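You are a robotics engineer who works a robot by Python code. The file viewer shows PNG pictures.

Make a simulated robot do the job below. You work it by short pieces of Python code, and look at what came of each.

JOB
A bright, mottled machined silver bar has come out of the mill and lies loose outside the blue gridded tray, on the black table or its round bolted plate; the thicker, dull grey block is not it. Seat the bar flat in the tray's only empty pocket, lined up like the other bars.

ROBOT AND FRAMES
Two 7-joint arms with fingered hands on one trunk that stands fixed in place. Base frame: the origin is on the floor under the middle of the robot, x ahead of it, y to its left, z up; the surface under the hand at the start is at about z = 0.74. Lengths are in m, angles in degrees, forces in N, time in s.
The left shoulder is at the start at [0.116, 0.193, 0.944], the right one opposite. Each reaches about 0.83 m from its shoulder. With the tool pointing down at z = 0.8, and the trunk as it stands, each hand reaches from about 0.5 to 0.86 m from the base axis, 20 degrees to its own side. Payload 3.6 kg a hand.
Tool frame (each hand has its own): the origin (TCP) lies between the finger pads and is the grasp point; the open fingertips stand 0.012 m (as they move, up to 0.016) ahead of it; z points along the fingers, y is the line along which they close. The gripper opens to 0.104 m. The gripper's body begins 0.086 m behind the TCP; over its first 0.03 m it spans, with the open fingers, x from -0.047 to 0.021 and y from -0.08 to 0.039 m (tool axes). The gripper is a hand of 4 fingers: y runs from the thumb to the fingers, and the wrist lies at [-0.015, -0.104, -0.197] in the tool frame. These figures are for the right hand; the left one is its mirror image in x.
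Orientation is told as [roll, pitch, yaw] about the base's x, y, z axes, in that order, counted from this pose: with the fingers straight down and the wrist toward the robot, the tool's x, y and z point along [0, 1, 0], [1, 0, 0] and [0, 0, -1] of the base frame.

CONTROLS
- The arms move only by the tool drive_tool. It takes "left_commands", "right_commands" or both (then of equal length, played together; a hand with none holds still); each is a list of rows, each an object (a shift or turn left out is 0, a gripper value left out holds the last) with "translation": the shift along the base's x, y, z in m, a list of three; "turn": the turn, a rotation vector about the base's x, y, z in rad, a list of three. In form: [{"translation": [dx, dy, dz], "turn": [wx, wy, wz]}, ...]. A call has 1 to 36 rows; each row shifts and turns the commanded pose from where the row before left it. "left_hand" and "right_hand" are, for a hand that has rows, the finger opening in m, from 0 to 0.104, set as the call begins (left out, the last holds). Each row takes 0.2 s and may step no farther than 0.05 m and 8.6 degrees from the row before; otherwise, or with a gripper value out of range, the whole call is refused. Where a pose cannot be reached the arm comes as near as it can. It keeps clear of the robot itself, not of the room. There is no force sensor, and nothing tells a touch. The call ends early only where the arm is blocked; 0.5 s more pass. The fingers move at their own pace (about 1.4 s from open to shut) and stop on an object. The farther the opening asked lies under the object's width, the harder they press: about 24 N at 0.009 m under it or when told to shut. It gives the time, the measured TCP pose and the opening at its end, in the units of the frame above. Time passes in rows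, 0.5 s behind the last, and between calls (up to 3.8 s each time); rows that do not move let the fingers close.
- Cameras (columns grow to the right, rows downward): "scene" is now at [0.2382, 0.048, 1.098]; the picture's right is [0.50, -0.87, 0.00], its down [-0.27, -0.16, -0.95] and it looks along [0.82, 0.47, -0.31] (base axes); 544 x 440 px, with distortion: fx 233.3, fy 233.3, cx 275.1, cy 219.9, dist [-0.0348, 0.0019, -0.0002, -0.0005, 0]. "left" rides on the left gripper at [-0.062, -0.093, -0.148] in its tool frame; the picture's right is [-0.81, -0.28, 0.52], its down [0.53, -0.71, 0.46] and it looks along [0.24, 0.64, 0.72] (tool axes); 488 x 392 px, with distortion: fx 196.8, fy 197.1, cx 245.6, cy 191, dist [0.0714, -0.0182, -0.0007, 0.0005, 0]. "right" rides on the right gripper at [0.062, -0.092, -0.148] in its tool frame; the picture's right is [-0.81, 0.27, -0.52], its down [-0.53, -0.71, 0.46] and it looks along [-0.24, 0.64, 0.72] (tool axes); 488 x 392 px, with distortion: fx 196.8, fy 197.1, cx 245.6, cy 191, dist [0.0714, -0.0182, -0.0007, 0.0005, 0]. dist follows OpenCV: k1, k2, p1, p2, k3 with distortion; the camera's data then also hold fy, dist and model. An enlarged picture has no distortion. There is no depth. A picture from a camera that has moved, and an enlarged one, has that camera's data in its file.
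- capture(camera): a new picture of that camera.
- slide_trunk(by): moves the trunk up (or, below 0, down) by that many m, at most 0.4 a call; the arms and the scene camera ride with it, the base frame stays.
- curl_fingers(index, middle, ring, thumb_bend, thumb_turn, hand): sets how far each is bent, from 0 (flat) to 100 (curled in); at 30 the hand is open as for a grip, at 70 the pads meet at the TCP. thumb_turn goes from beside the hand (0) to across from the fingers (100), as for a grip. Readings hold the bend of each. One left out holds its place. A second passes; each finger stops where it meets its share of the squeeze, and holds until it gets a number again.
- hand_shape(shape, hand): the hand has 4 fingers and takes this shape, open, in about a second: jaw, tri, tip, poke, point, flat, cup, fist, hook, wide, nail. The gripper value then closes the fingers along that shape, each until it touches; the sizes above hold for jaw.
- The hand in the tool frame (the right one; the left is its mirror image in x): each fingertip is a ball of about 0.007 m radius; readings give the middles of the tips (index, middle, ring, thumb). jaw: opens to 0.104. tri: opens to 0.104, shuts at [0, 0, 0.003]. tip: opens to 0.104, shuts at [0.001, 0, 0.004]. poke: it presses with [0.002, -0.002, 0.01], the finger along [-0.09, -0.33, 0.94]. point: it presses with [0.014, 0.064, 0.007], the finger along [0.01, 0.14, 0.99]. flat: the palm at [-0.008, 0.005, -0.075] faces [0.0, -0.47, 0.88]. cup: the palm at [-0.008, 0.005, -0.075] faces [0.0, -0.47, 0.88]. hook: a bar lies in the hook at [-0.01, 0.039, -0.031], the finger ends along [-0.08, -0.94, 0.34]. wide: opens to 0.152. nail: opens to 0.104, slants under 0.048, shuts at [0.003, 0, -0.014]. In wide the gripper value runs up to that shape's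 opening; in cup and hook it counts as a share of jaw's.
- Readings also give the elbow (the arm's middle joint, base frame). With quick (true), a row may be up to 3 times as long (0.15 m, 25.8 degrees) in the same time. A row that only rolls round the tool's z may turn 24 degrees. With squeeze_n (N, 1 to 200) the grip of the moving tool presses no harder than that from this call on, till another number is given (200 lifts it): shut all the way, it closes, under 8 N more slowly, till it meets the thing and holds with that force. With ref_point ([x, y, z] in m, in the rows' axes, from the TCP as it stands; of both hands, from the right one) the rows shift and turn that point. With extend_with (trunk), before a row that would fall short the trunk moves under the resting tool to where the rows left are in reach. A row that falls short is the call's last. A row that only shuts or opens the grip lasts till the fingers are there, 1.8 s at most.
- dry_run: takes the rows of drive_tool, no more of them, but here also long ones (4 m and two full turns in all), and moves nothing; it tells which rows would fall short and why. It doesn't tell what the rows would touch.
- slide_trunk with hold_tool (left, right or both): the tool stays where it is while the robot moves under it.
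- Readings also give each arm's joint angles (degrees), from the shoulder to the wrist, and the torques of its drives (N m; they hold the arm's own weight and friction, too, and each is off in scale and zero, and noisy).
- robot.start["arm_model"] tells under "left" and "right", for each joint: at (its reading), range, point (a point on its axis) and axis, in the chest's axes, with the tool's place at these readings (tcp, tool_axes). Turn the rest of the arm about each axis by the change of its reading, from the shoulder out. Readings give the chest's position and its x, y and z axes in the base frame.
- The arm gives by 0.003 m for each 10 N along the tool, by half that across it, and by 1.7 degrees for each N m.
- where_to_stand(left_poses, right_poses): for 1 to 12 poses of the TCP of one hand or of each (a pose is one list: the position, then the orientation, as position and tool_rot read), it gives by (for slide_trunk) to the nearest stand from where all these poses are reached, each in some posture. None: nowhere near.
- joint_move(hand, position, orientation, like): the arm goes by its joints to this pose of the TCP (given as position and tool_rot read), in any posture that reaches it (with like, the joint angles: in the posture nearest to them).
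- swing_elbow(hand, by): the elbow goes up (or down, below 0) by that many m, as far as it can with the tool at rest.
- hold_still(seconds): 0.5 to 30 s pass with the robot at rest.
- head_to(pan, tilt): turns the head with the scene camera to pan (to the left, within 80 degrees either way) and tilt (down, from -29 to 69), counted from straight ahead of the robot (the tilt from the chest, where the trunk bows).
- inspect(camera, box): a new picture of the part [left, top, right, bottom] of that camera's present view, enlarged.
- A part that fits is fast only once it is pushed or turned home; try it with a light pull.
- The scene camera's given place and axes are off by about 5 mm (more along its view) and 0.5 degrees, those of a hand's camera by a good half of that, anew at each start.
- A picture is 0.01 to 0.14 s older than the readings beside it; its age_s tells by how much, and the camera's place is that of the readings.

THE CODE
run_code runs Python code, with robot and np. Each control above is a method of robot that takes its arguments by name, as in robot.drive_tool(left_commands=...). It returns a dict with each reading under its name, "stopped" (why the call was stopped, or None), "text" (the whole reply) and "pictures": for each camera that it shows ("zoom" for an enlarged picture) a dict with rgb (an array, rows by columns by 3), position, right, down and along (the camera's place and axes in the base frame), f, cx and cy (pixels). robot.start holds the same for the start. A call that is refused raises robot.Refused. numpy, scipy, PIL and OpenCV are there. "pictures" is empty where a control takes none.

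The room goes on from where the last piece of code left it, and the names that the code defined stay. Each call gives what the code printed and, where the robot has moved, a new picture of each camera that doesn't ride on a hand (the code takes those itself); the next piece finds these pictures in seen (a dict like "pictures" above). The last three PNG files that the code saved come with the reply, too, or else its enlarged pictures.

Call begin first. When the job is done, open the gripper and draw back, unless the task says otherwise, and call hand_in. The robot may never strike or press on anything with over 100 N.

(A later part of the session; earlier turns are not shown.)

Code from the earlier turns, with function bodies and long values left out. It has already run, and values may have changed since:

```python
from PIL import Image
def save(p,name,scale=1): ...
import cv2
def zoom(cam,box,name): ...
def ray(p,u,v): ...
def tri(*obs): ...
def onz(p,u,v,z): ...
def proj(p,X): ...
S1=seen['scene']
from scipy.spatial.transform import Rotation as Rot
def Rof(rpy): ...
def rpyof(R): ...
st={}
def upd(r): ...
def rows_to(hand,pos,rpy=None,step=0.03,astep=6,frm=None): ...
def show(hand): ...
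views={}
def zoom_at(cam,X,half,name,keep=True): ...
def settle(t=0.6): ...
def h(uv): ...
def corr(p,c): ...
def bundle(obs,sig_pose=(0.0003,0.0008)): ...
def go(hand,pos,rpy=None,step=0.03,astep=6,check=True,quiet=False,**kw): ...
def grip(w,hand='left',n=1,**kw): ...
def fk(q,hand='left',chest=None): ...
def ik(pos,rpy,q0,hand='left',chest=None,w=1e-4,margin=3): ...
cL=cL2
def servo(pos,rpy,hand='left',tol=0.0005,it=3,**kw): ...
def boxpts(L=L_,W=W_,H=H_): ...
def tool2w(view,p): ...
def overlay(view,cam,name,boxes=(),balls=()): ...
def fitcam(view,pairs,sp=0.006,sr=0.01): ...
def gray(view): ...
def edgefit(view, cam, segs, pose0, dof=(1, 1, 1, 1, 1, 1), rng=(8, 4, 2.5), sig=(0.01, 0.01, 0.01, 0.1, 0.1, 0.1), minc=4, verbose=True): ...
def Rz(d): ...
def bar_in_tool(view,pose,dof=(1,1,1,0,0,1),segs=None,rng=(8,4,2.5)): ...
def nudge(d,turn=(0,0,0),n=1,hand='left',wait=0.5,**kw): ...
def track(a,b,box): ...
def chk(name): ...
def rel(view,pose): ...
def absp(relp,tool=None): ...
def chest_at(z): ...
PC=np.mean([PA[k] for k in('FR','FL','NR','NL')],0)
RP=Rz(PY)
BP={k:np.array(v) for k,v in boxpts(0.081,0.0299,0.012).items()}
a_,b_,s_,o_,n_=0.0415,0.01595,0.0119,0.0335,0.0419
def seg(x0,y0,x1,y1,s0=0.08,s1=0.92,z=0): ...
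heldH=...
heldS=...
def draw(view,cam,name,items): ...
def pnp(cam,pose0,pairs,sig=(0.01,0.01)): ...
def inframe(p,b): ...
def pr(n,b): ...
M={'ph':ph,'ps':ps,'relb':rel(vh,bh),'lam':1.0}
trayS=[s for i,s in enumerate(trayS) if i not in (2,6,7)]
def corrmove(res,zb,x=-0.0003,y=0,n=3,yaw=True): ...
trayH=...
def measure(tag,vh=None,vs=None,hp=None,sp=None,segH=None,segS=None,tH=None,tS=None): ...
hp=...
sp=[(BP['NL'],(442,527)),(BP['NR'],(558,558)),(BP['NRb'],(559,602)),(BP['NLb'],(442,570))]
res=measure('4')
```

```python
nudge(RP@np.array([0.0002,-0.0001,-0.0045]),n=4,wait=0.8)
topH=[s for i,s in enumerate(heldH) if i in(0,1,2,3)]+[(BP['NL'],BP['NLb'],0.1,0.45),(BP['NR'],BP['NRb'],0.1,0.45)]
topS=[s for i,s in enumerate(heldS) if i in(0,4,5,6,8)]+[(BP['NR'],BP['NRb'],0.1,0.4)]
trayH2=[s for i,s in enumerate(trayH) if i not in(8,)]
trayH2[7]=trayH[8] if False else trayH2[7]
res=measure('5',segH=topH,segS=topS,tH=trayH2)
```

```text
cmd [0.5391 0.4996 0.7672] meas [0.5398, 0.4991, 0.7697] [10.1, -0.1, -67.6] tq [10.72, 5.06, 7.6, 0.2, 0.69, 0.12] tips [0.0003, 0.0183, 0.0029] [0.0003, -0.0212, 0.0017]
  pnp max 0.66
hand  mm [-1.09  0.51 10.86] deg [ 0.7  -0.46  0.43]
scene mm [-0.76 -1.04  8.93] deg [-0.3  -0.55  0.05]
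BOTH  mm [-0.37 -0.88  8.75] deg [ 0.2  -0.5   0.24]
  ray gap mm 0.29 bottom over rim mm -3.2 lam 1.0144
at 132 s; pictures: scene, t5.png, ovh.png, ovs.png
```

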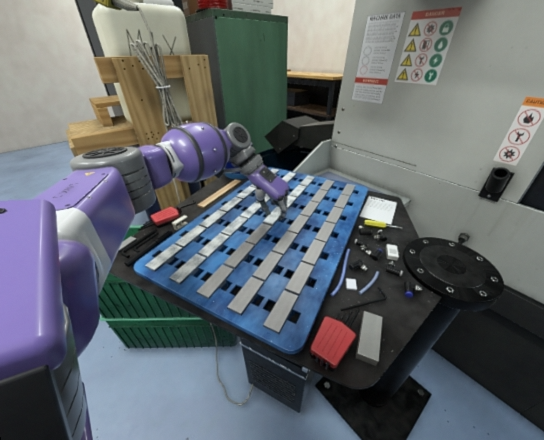

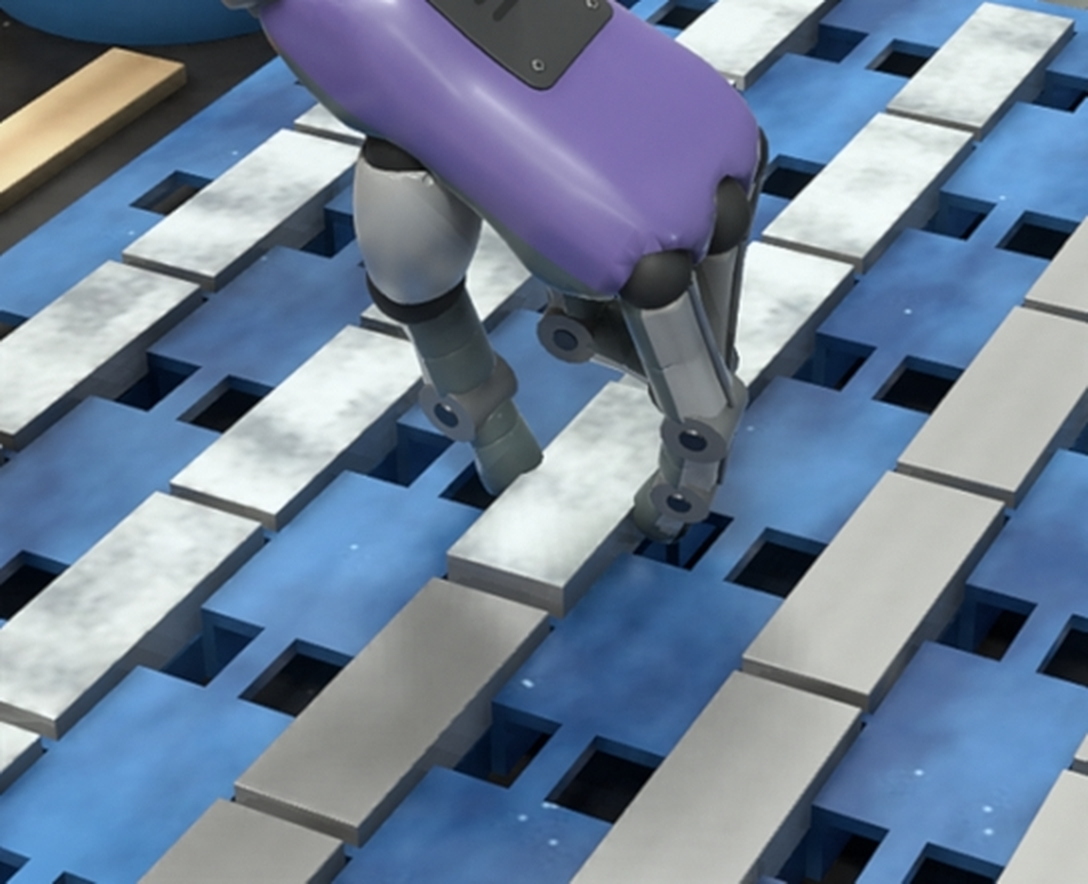

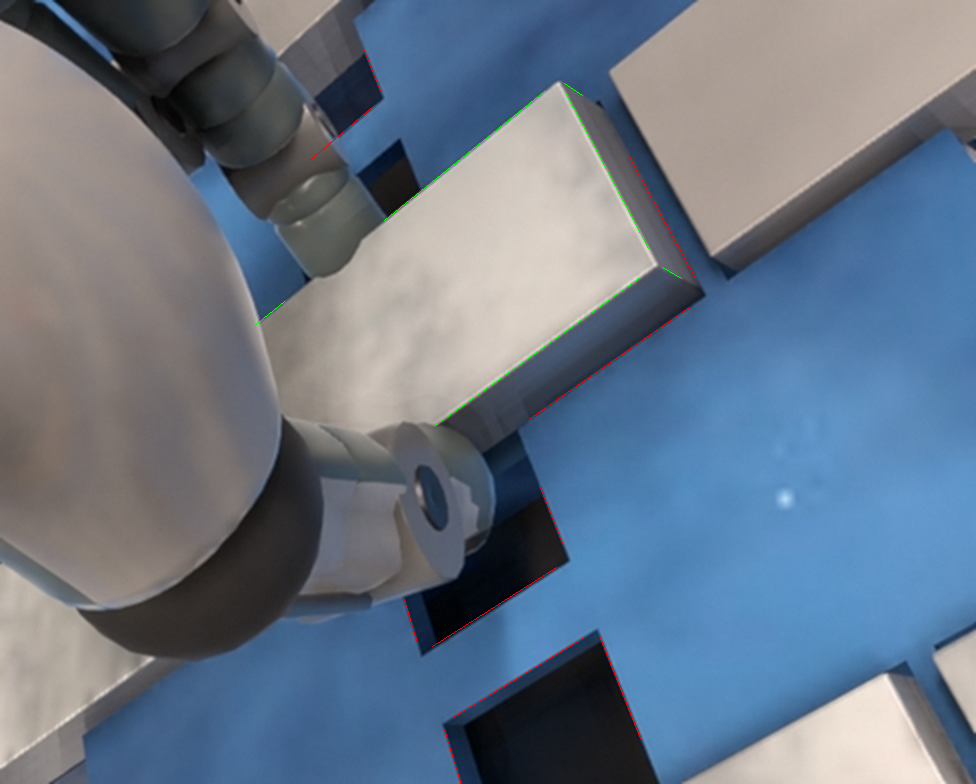

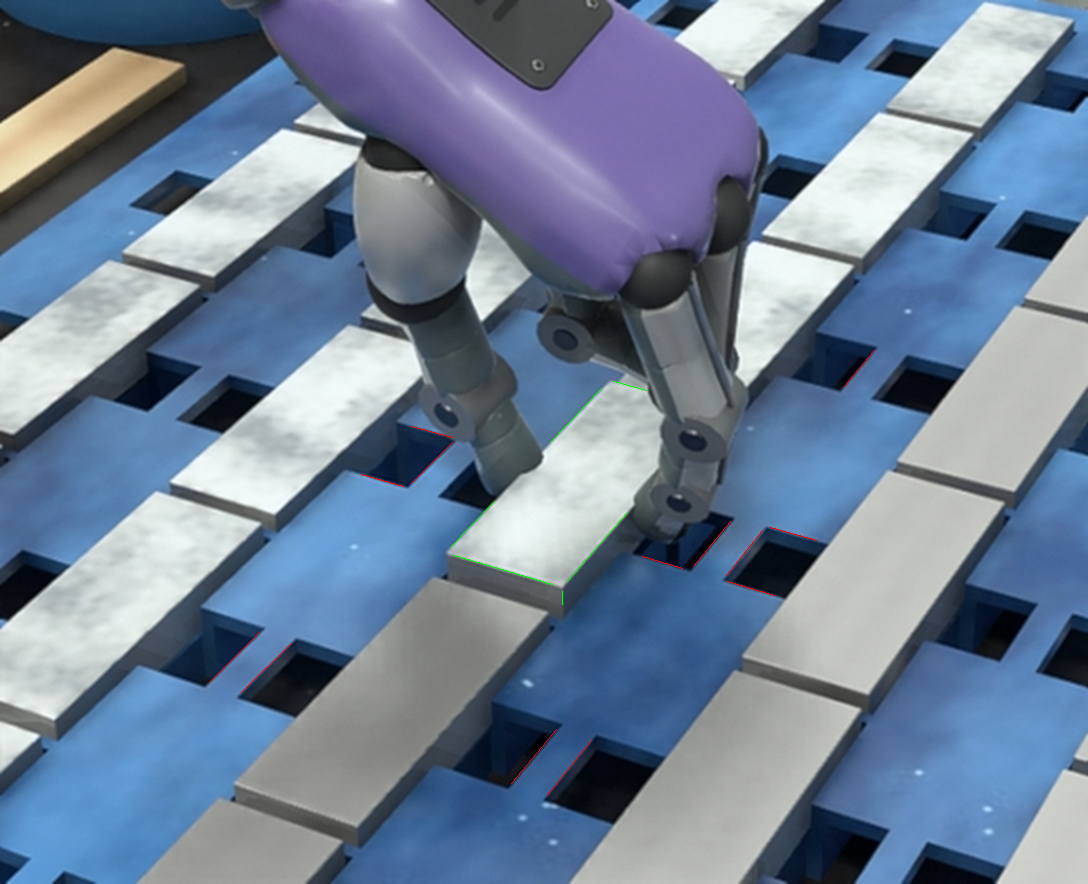

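```python
nudge(RP@np.array([0.0001,0.0006,-0.003]),n=3,wait=0.6)
for i in range(4):
    tq=st['left_joint torques']
    if abs(tq[4]-0.68)>0.15 or tq[2]<7.1: break
    nudge([0,0,-0.001],wait=0.5)
trayH3=[s for i,s in enumerate(trayH) if i not in(9,)]
res=measure('6',segH=topH[:4],segS=topS[:5],tH=trayH3)
```

```text
cmd [0.539  0.5001 0.7642] meas [0.5395, 0.5, 0.7672] [10.1, -0.1, -67.6] tq [10.12, 4.54, 7.61, -0.09, 0.71, 0.16] tips [0.0003, 0.0183, 0.0029] [0.0003, -0.0212, 0.0017]
cmd [0.539  0.5001 0.7632] meas [0.5386, 0.5011, 0.7659] [10.1, -0.1, -67.6] tq [10.83, 5.21, 7.59, 0.14, 0.65, 0.1] tips [0.0003, 0.0183, 0.0029] [0.0003, -0.0212, 0.0017]
cmd [0.539  0.5001 0.7622] meas [0.5386, 0.5012, 0.7655] [10.1, -0.1, -67.6] tq [10.52, 4.78, 7.55, 0.09, 0.65, 0.07] tips [-0.0004, 0.0191, 0.0036] [-0.0003, -0.0202, 0.0022]
cmd [0.539  0.5001 0.7612] meas [0.5395, 0.5013, 0.7647] [10.1, -0.1, -67.6] tq [9.54, 4.59, 6.39, 0.21, 0.39, -0.02] tips [-0.0004, 0.0191, 0.0036] [0.0004, -0.0198, 0.0019]
  pnp max 0.65
hand  mm [-0.68  0.74  6.23] deg [ 0.68 -0.02 -0.31]
scene mm [ 0.22 -0.17  4.13] deg [ 0.19 -0.23 -0.82]
BOTH  mm [-0.15 -0.4   4.58] deg [ 0.43 -0.13 -0.57]
  ray gap mm 0.33 bottom over rim mm -7.4 lam 1.0113
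at 136 s; pictures: scene, t6.png, ovh.png, ovs.png
```

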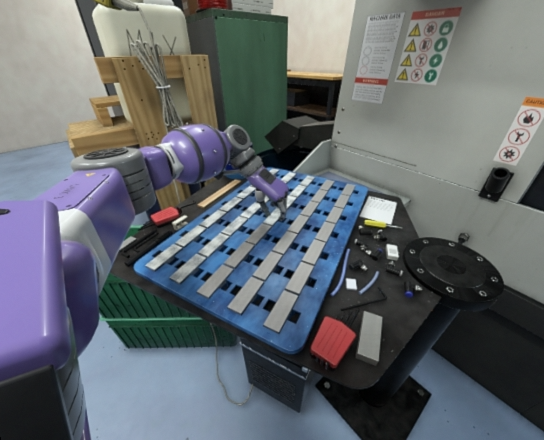

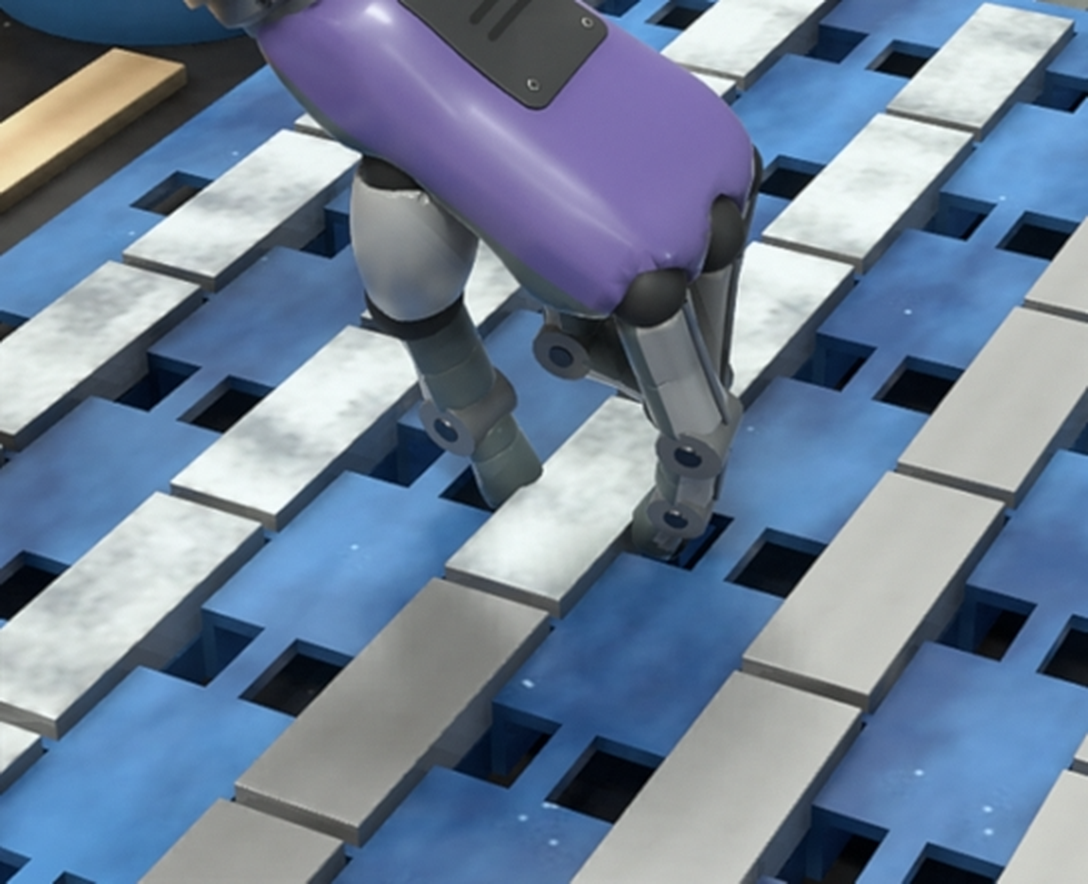

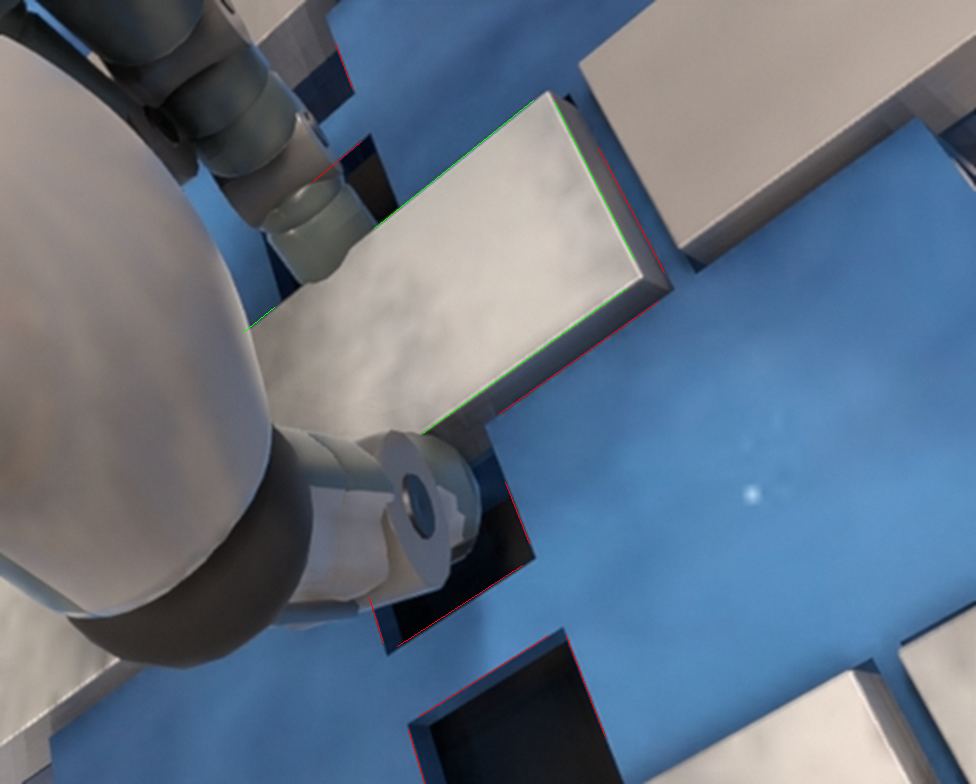

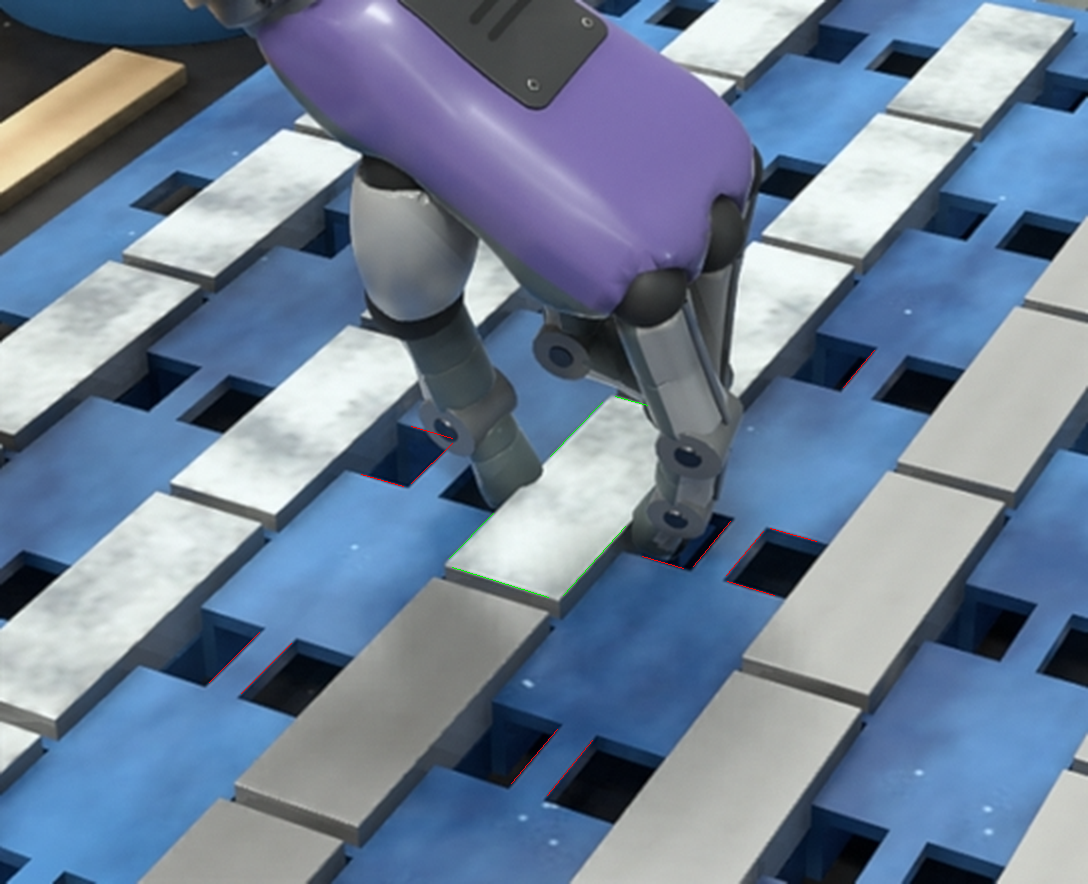

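```python
nudge([0,0,0.0008],wait=0.5)
grip(0.036,n=3);settle(0.6);print(st['left_opening'],st['left_fingertips'],st['left_joint torques'])
zoom_at('left',PC+RP@[-0.005,0.005,0],72,'c7')
zoom_at('scene',PC+[0,0,0.01],45,'t7')
```

```text
cmd [0.539  0.5001 0.762 ] meas [0.5394, 0.5013, 0.7649] [10.1, -0.1, -67.6] tq [9.81, 5.16, 7.02, 0.16, 0.54, 0.03] tips [-0.0004, 0.0191, 0.0036] [0.0004, -0.0198, 0.0019]
open 0.036 bend [55.0, 94.0, 96.0, 56.0, 100.0] tips [[-0.0006, 0.0253, 0.0041], [0.0084, -0.0037, -0.0496], [0.0253, -0.0075, -0.056], [-0.0004, -0.0258, 0.0033]]
0.036 [[-0.0006, 0.0253, 0.0041], [0.0087, -0.0041, -0.0466], [0.0253, -0.0075, -0.056], [-0.0004, -0.0258, 0.0033]] [10.3, 5.29, 7.24, 0.1, 0.59, 0.08, 0.14]
at 139 s; pictures: scene, c7.png, t7.png
```

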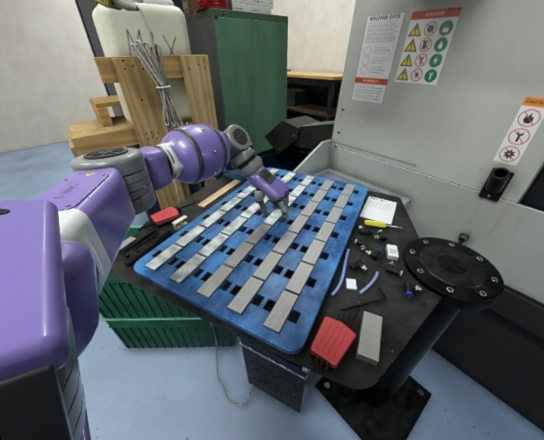

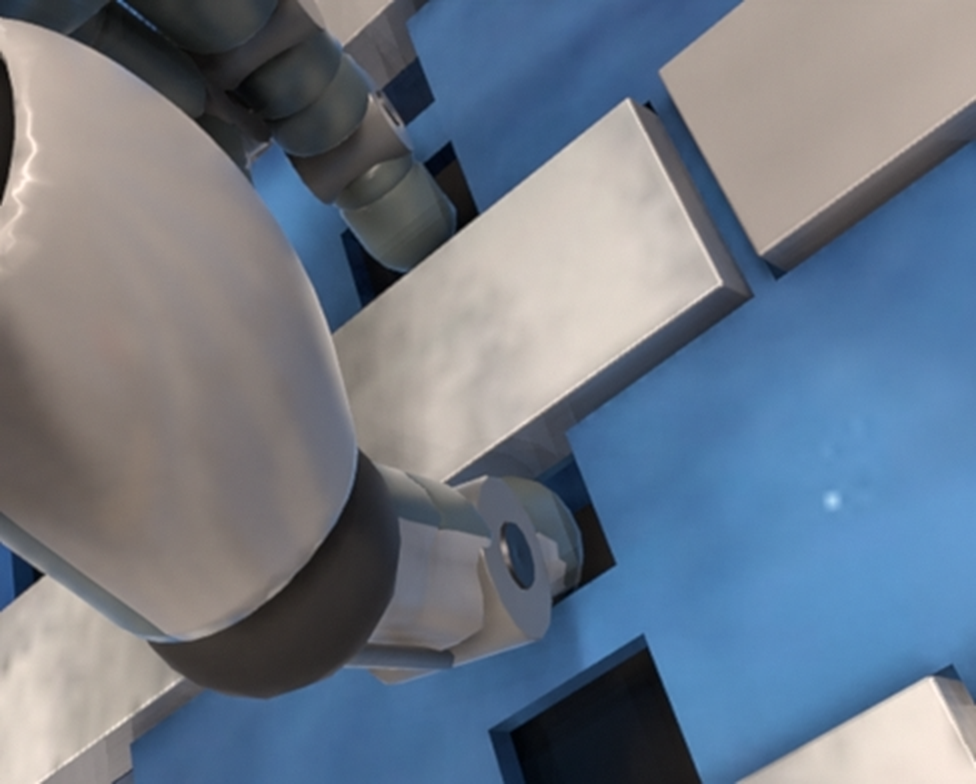

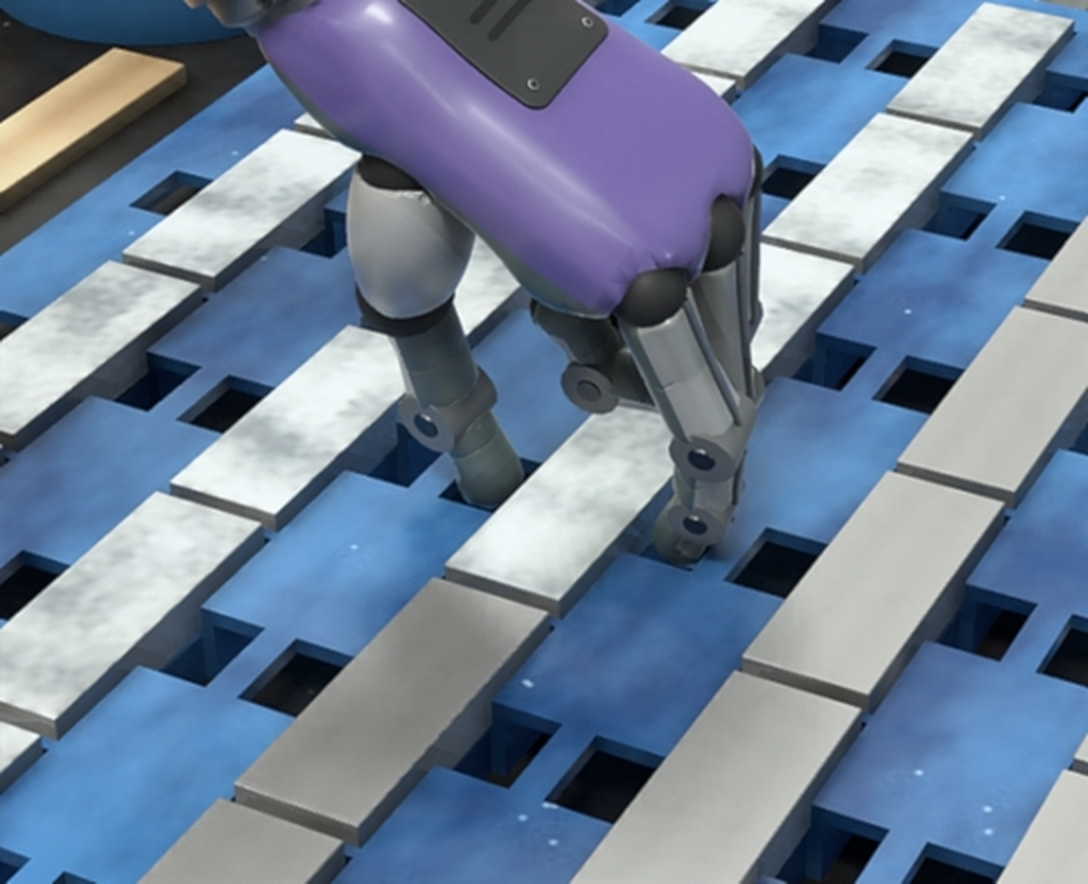

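```python
nudge([0,0,0.02],n=6,wait=0)
nudge([0,0,0.06],n=4,wait=0)
grip(0.104,squeeze_n=200)
go('left',[0.56,0.47,0.85],[10,0,-67],step=0.02);settle(1)
zoom_at('left',PC,70,'f1')
zoom_at('scene',PC,40,'f2')
```

```text
cmd [0.539  0.5001 0.782 ] meas [0.5394, 0.4999, 0.7853] [10.1, -0.1, -67.6] tq [10.55, 4.15, 7.38, 0.03, 0.51, 0.03] tips [-0.0006, 0.0253, 0.0041] [-0.0004, -0.0258, 0.0033]
cmd [0.539  0.5001 0.842 ] meas [0.5412, 0.5001, 0.8456] [10.1, -0.1, -67.6] tq [10.49, 2.41, 7.2, 0.82, 0.5, 0.1] tips [-0.0006, 0.0253, 0.0041] [-0.0004, -0.0258, 0.0033]
open 0.0973 bend [31.0, 93.0, 95.0, 33.0, 97.0] tips [[0.0, 0.0568, 0.003], [0.0087, -0.0041, -0.0466], [0.0253, -0.0075, -0.056], [0.0, -0.0595, 0.0019]]
left [0.5595, 0.4691, 0.8525] [10.1, 0.0, -67.1] open 0.0973 q [122.3, 71.1, -73.6, 61.8, 117.2, -82.1, -80.2] elbow [0.2239, 0.4777, 1.0053] stopped None
at 150 s; pictures: scene, f1.png, f2.png
```

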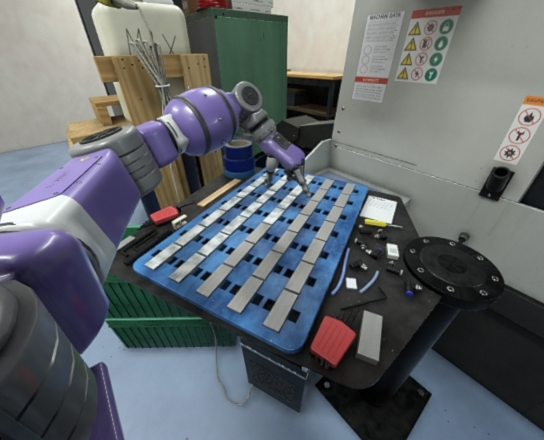

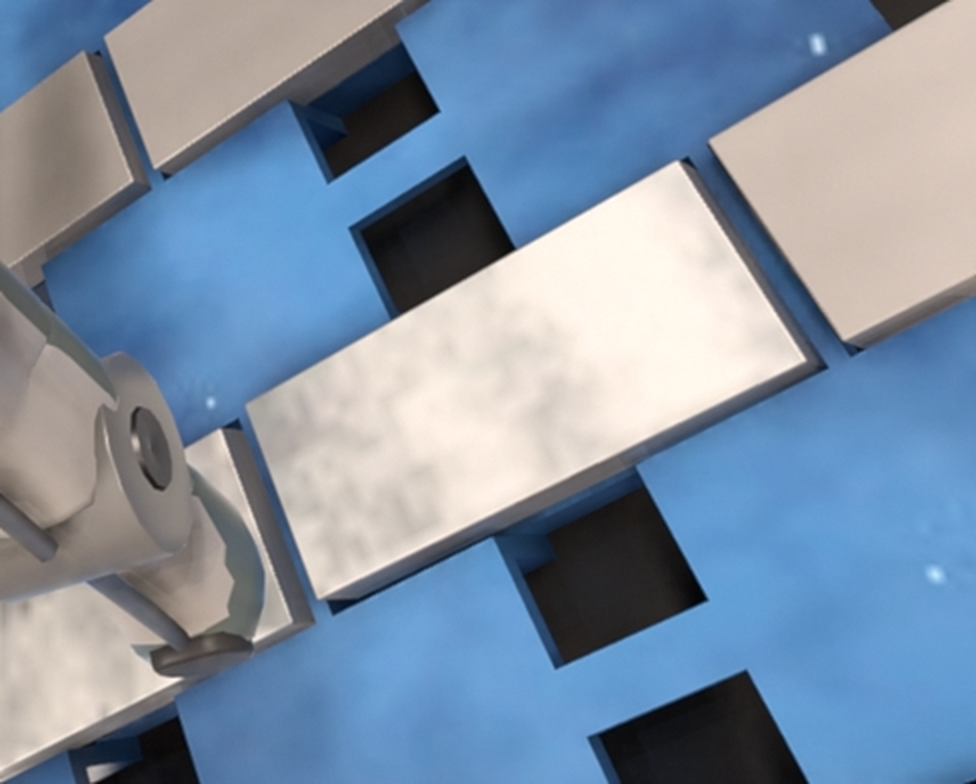

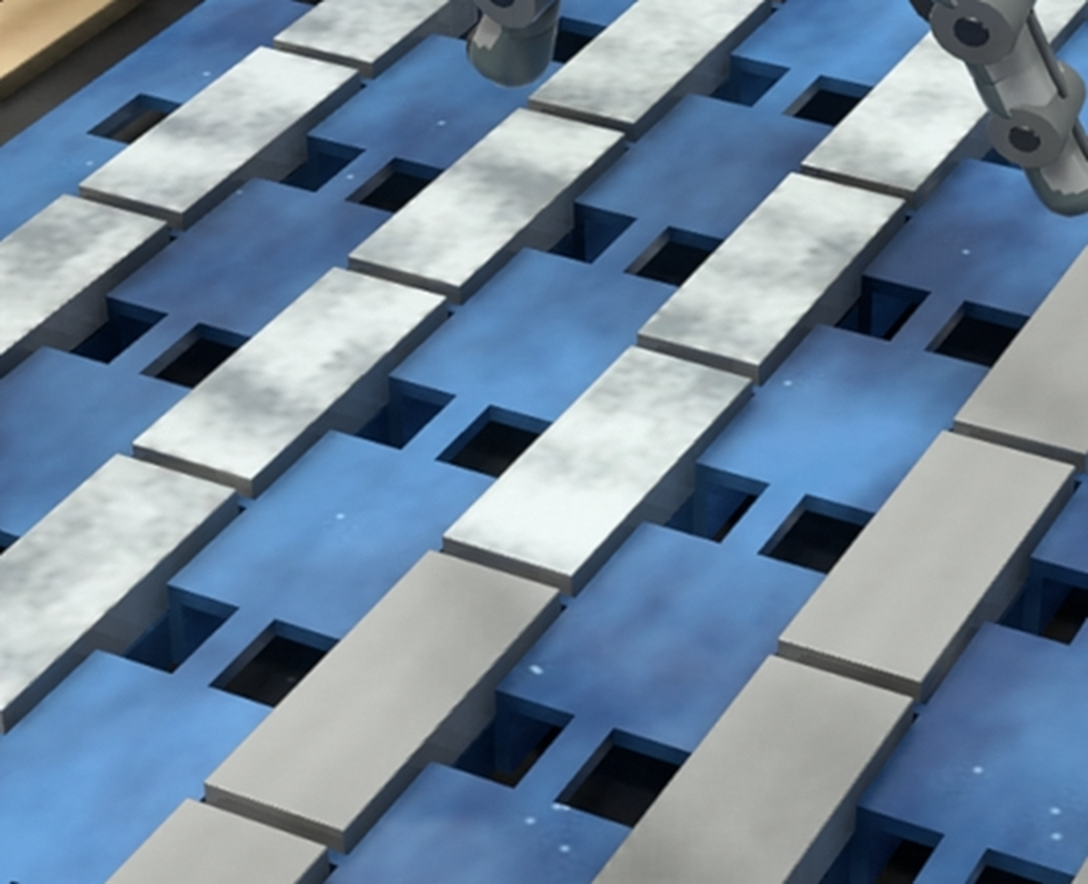

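```python
vh=views['f1'];vs=views['f2'];ch=corr(vh,cL)
ph=pnp(ch,(PC,RP),[((-a_,b_,0),(828,369)),((a_,b_,0),(332,616)),((-s_,o_,0),(709,600)),((s_,o_,0),(557,669)),((-s_,n_,0),(747,670)),((s_,n_,0),(587,737)),((-s_,-o_,0),(466,155)),((s_,-o_,0),(349,227)),((-s_,-n_,0),(441,112)),((s_,-n_,0),(329,183))])
ps=edgefit(vs,vs,trayS,M['ps'],rng=(5,2),sig=(.01,.01,.01,.007,.007,.007))
def toP(cam,p):
    q=dict(cam);q['position']=p[1].T@(cam['position']-p[0])
    for k in('right','down','along'): q[k]=p[1].T@cam[k]
    return q
A_,B_=toP(ch,ph),toP(vs,ps)
for n,u1,u2 in [('NR',(678,160),(572,577)),('NL',(808,360),(443,537)),('FL',(318,599),(631,346)),('FR',(246,405),(751,379)),('near neighbour R',(709,143),(560,590)),('near neighbour L',(843,341),(431,550)),('far neighbour R',(222,428),(758,366))]:
    X,e=tri((A_,*h(u1)),(B_,*h(u2)));print(n,(X*1000).round(1),e)
go('left',[0.52,0.45,0.95],[10,0,-65],step=0.025)
go('left',[0.45,0.40,1.0],[10,0,-55],step=0.025)
upd(robot.hand_shape(shape='jaw',hand='left'))
settle(3);show('left');show('right')
zoom_at('scene',PC+[-0.02,-0.02,0],110,'f3')
zoom_at('scene',np.array([0.6,0.2,0.745]),100,'f4')
```

```text
pnp max 0.76
  n 95 medres px 0.1
NR [-40.7 -15.    4.1] [0.0, 0.0]
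NL [-40.5  14.7   4.1] [0.0001, 0.0001]
FL [40.7 13.9  4.2] [0.0001, 0.0001]
FR [ 40.1 -15.7   4.5] [0.0, 0.0]
near neighbour R [-45.6 -14.9   4.1] [0.0001, 0.0001]
near neighbour L [-45.6  14.6   4.2] [0.0001, 0.0001]
far neighbour R [ 46.2 -14.6   4.1] [0.0, 0.0]
left [0.5203, 0.4506, 0.9515] [9.9, -0.2, -65.0] open 0.0973 q [131.0, 76.1, -66.8, 73.3, 113.8, -91.7, -64.9] elbow [0.1995, 0.4888, 1.0289] stopped None
left [0.449, 0.4018, 1.0003] [10.5, 0.1, -54.9] open 0.0973 q [134.4, 87.1, -61.3, 98.8, 113.2, -90.3, -39.2] elbow [0.1377, 0.5025, 1.0303] stopped None
left [0.4494, 0.4012, 1.0002] [10.3, 0.0, -55.0] open 0.0973 q [134.4, 87.0, -61.3, 98.5, 113.3, -90.4, -39.4] elbow [0.1399, 0.5054, 1.0282] stopped None
right [0.5275, -0.2202, 1.1301] [0.1, 0.1, 14.7] open 0.1036 q [143.7, 44.3, -47.8, 90.2, -98.1, 111.7, -152.0] elbow [0.3224, -0.3948, 1.0951] stopped None
at 160 s; pictures: scene, f3.png, f4.png
```

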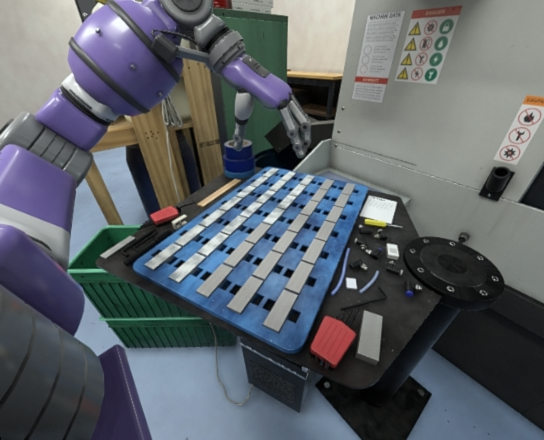

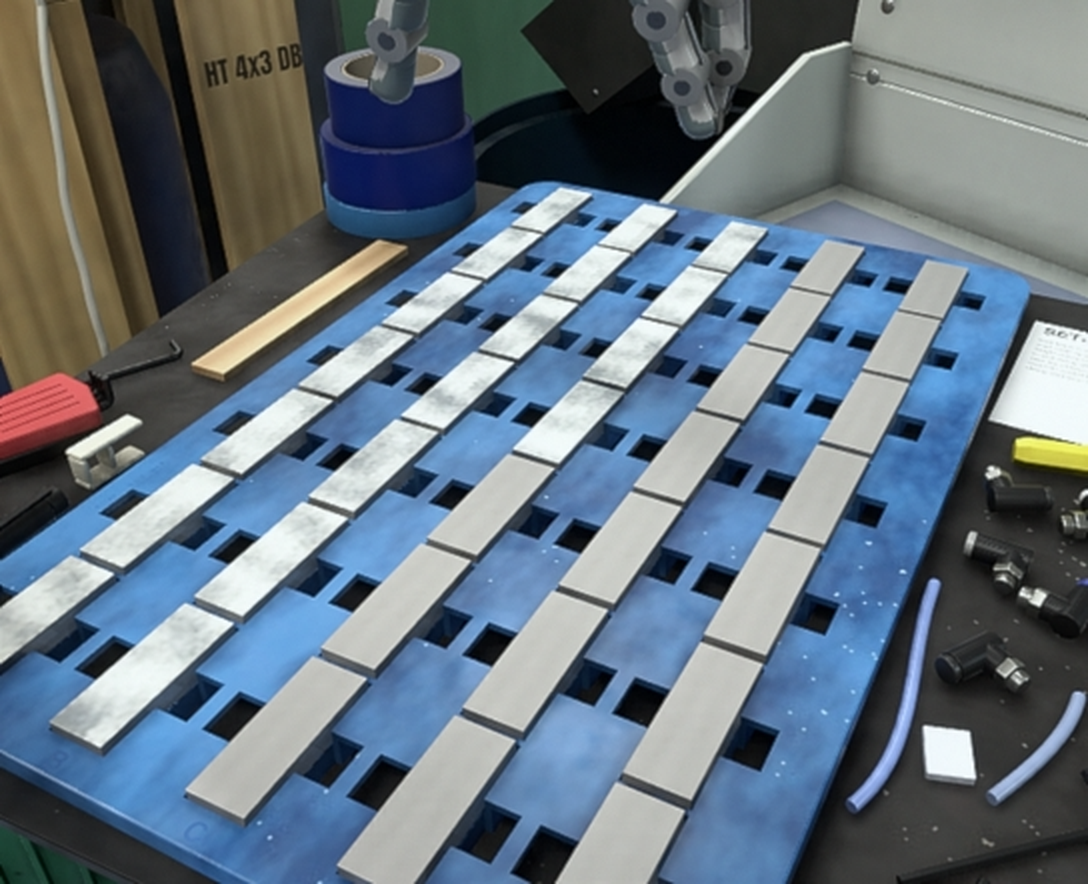

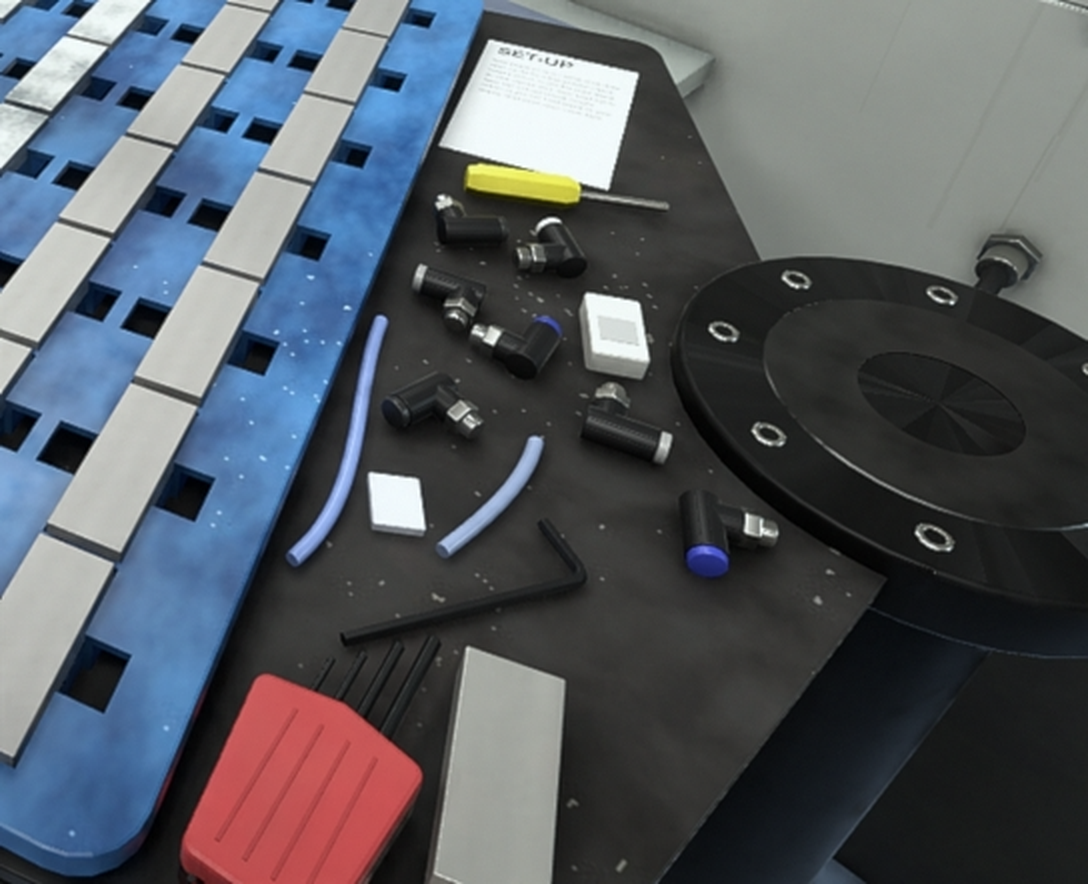

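```python
zoom('scene',[90,195,190,275],'g1.png')
Image.fromarray(S1['rgb'][175:255,85:185]).resize((600,480),Image.LANCZOS).save('g0.png')
```

```text
at 162 s; pictures: g1.png, g0.png
```

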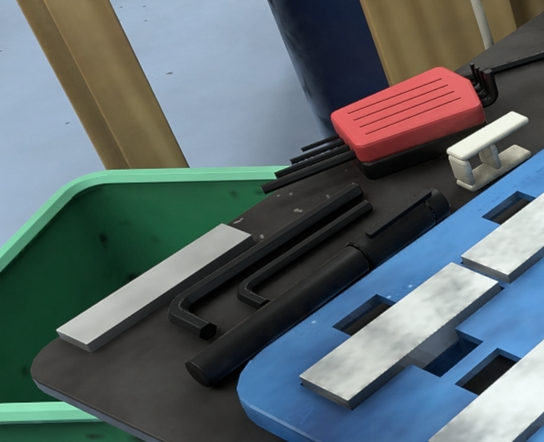

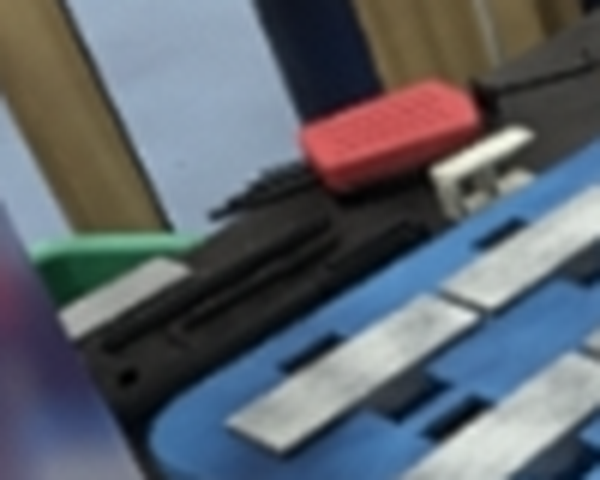

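Request:
hand_in()

```text
Handed in.
```

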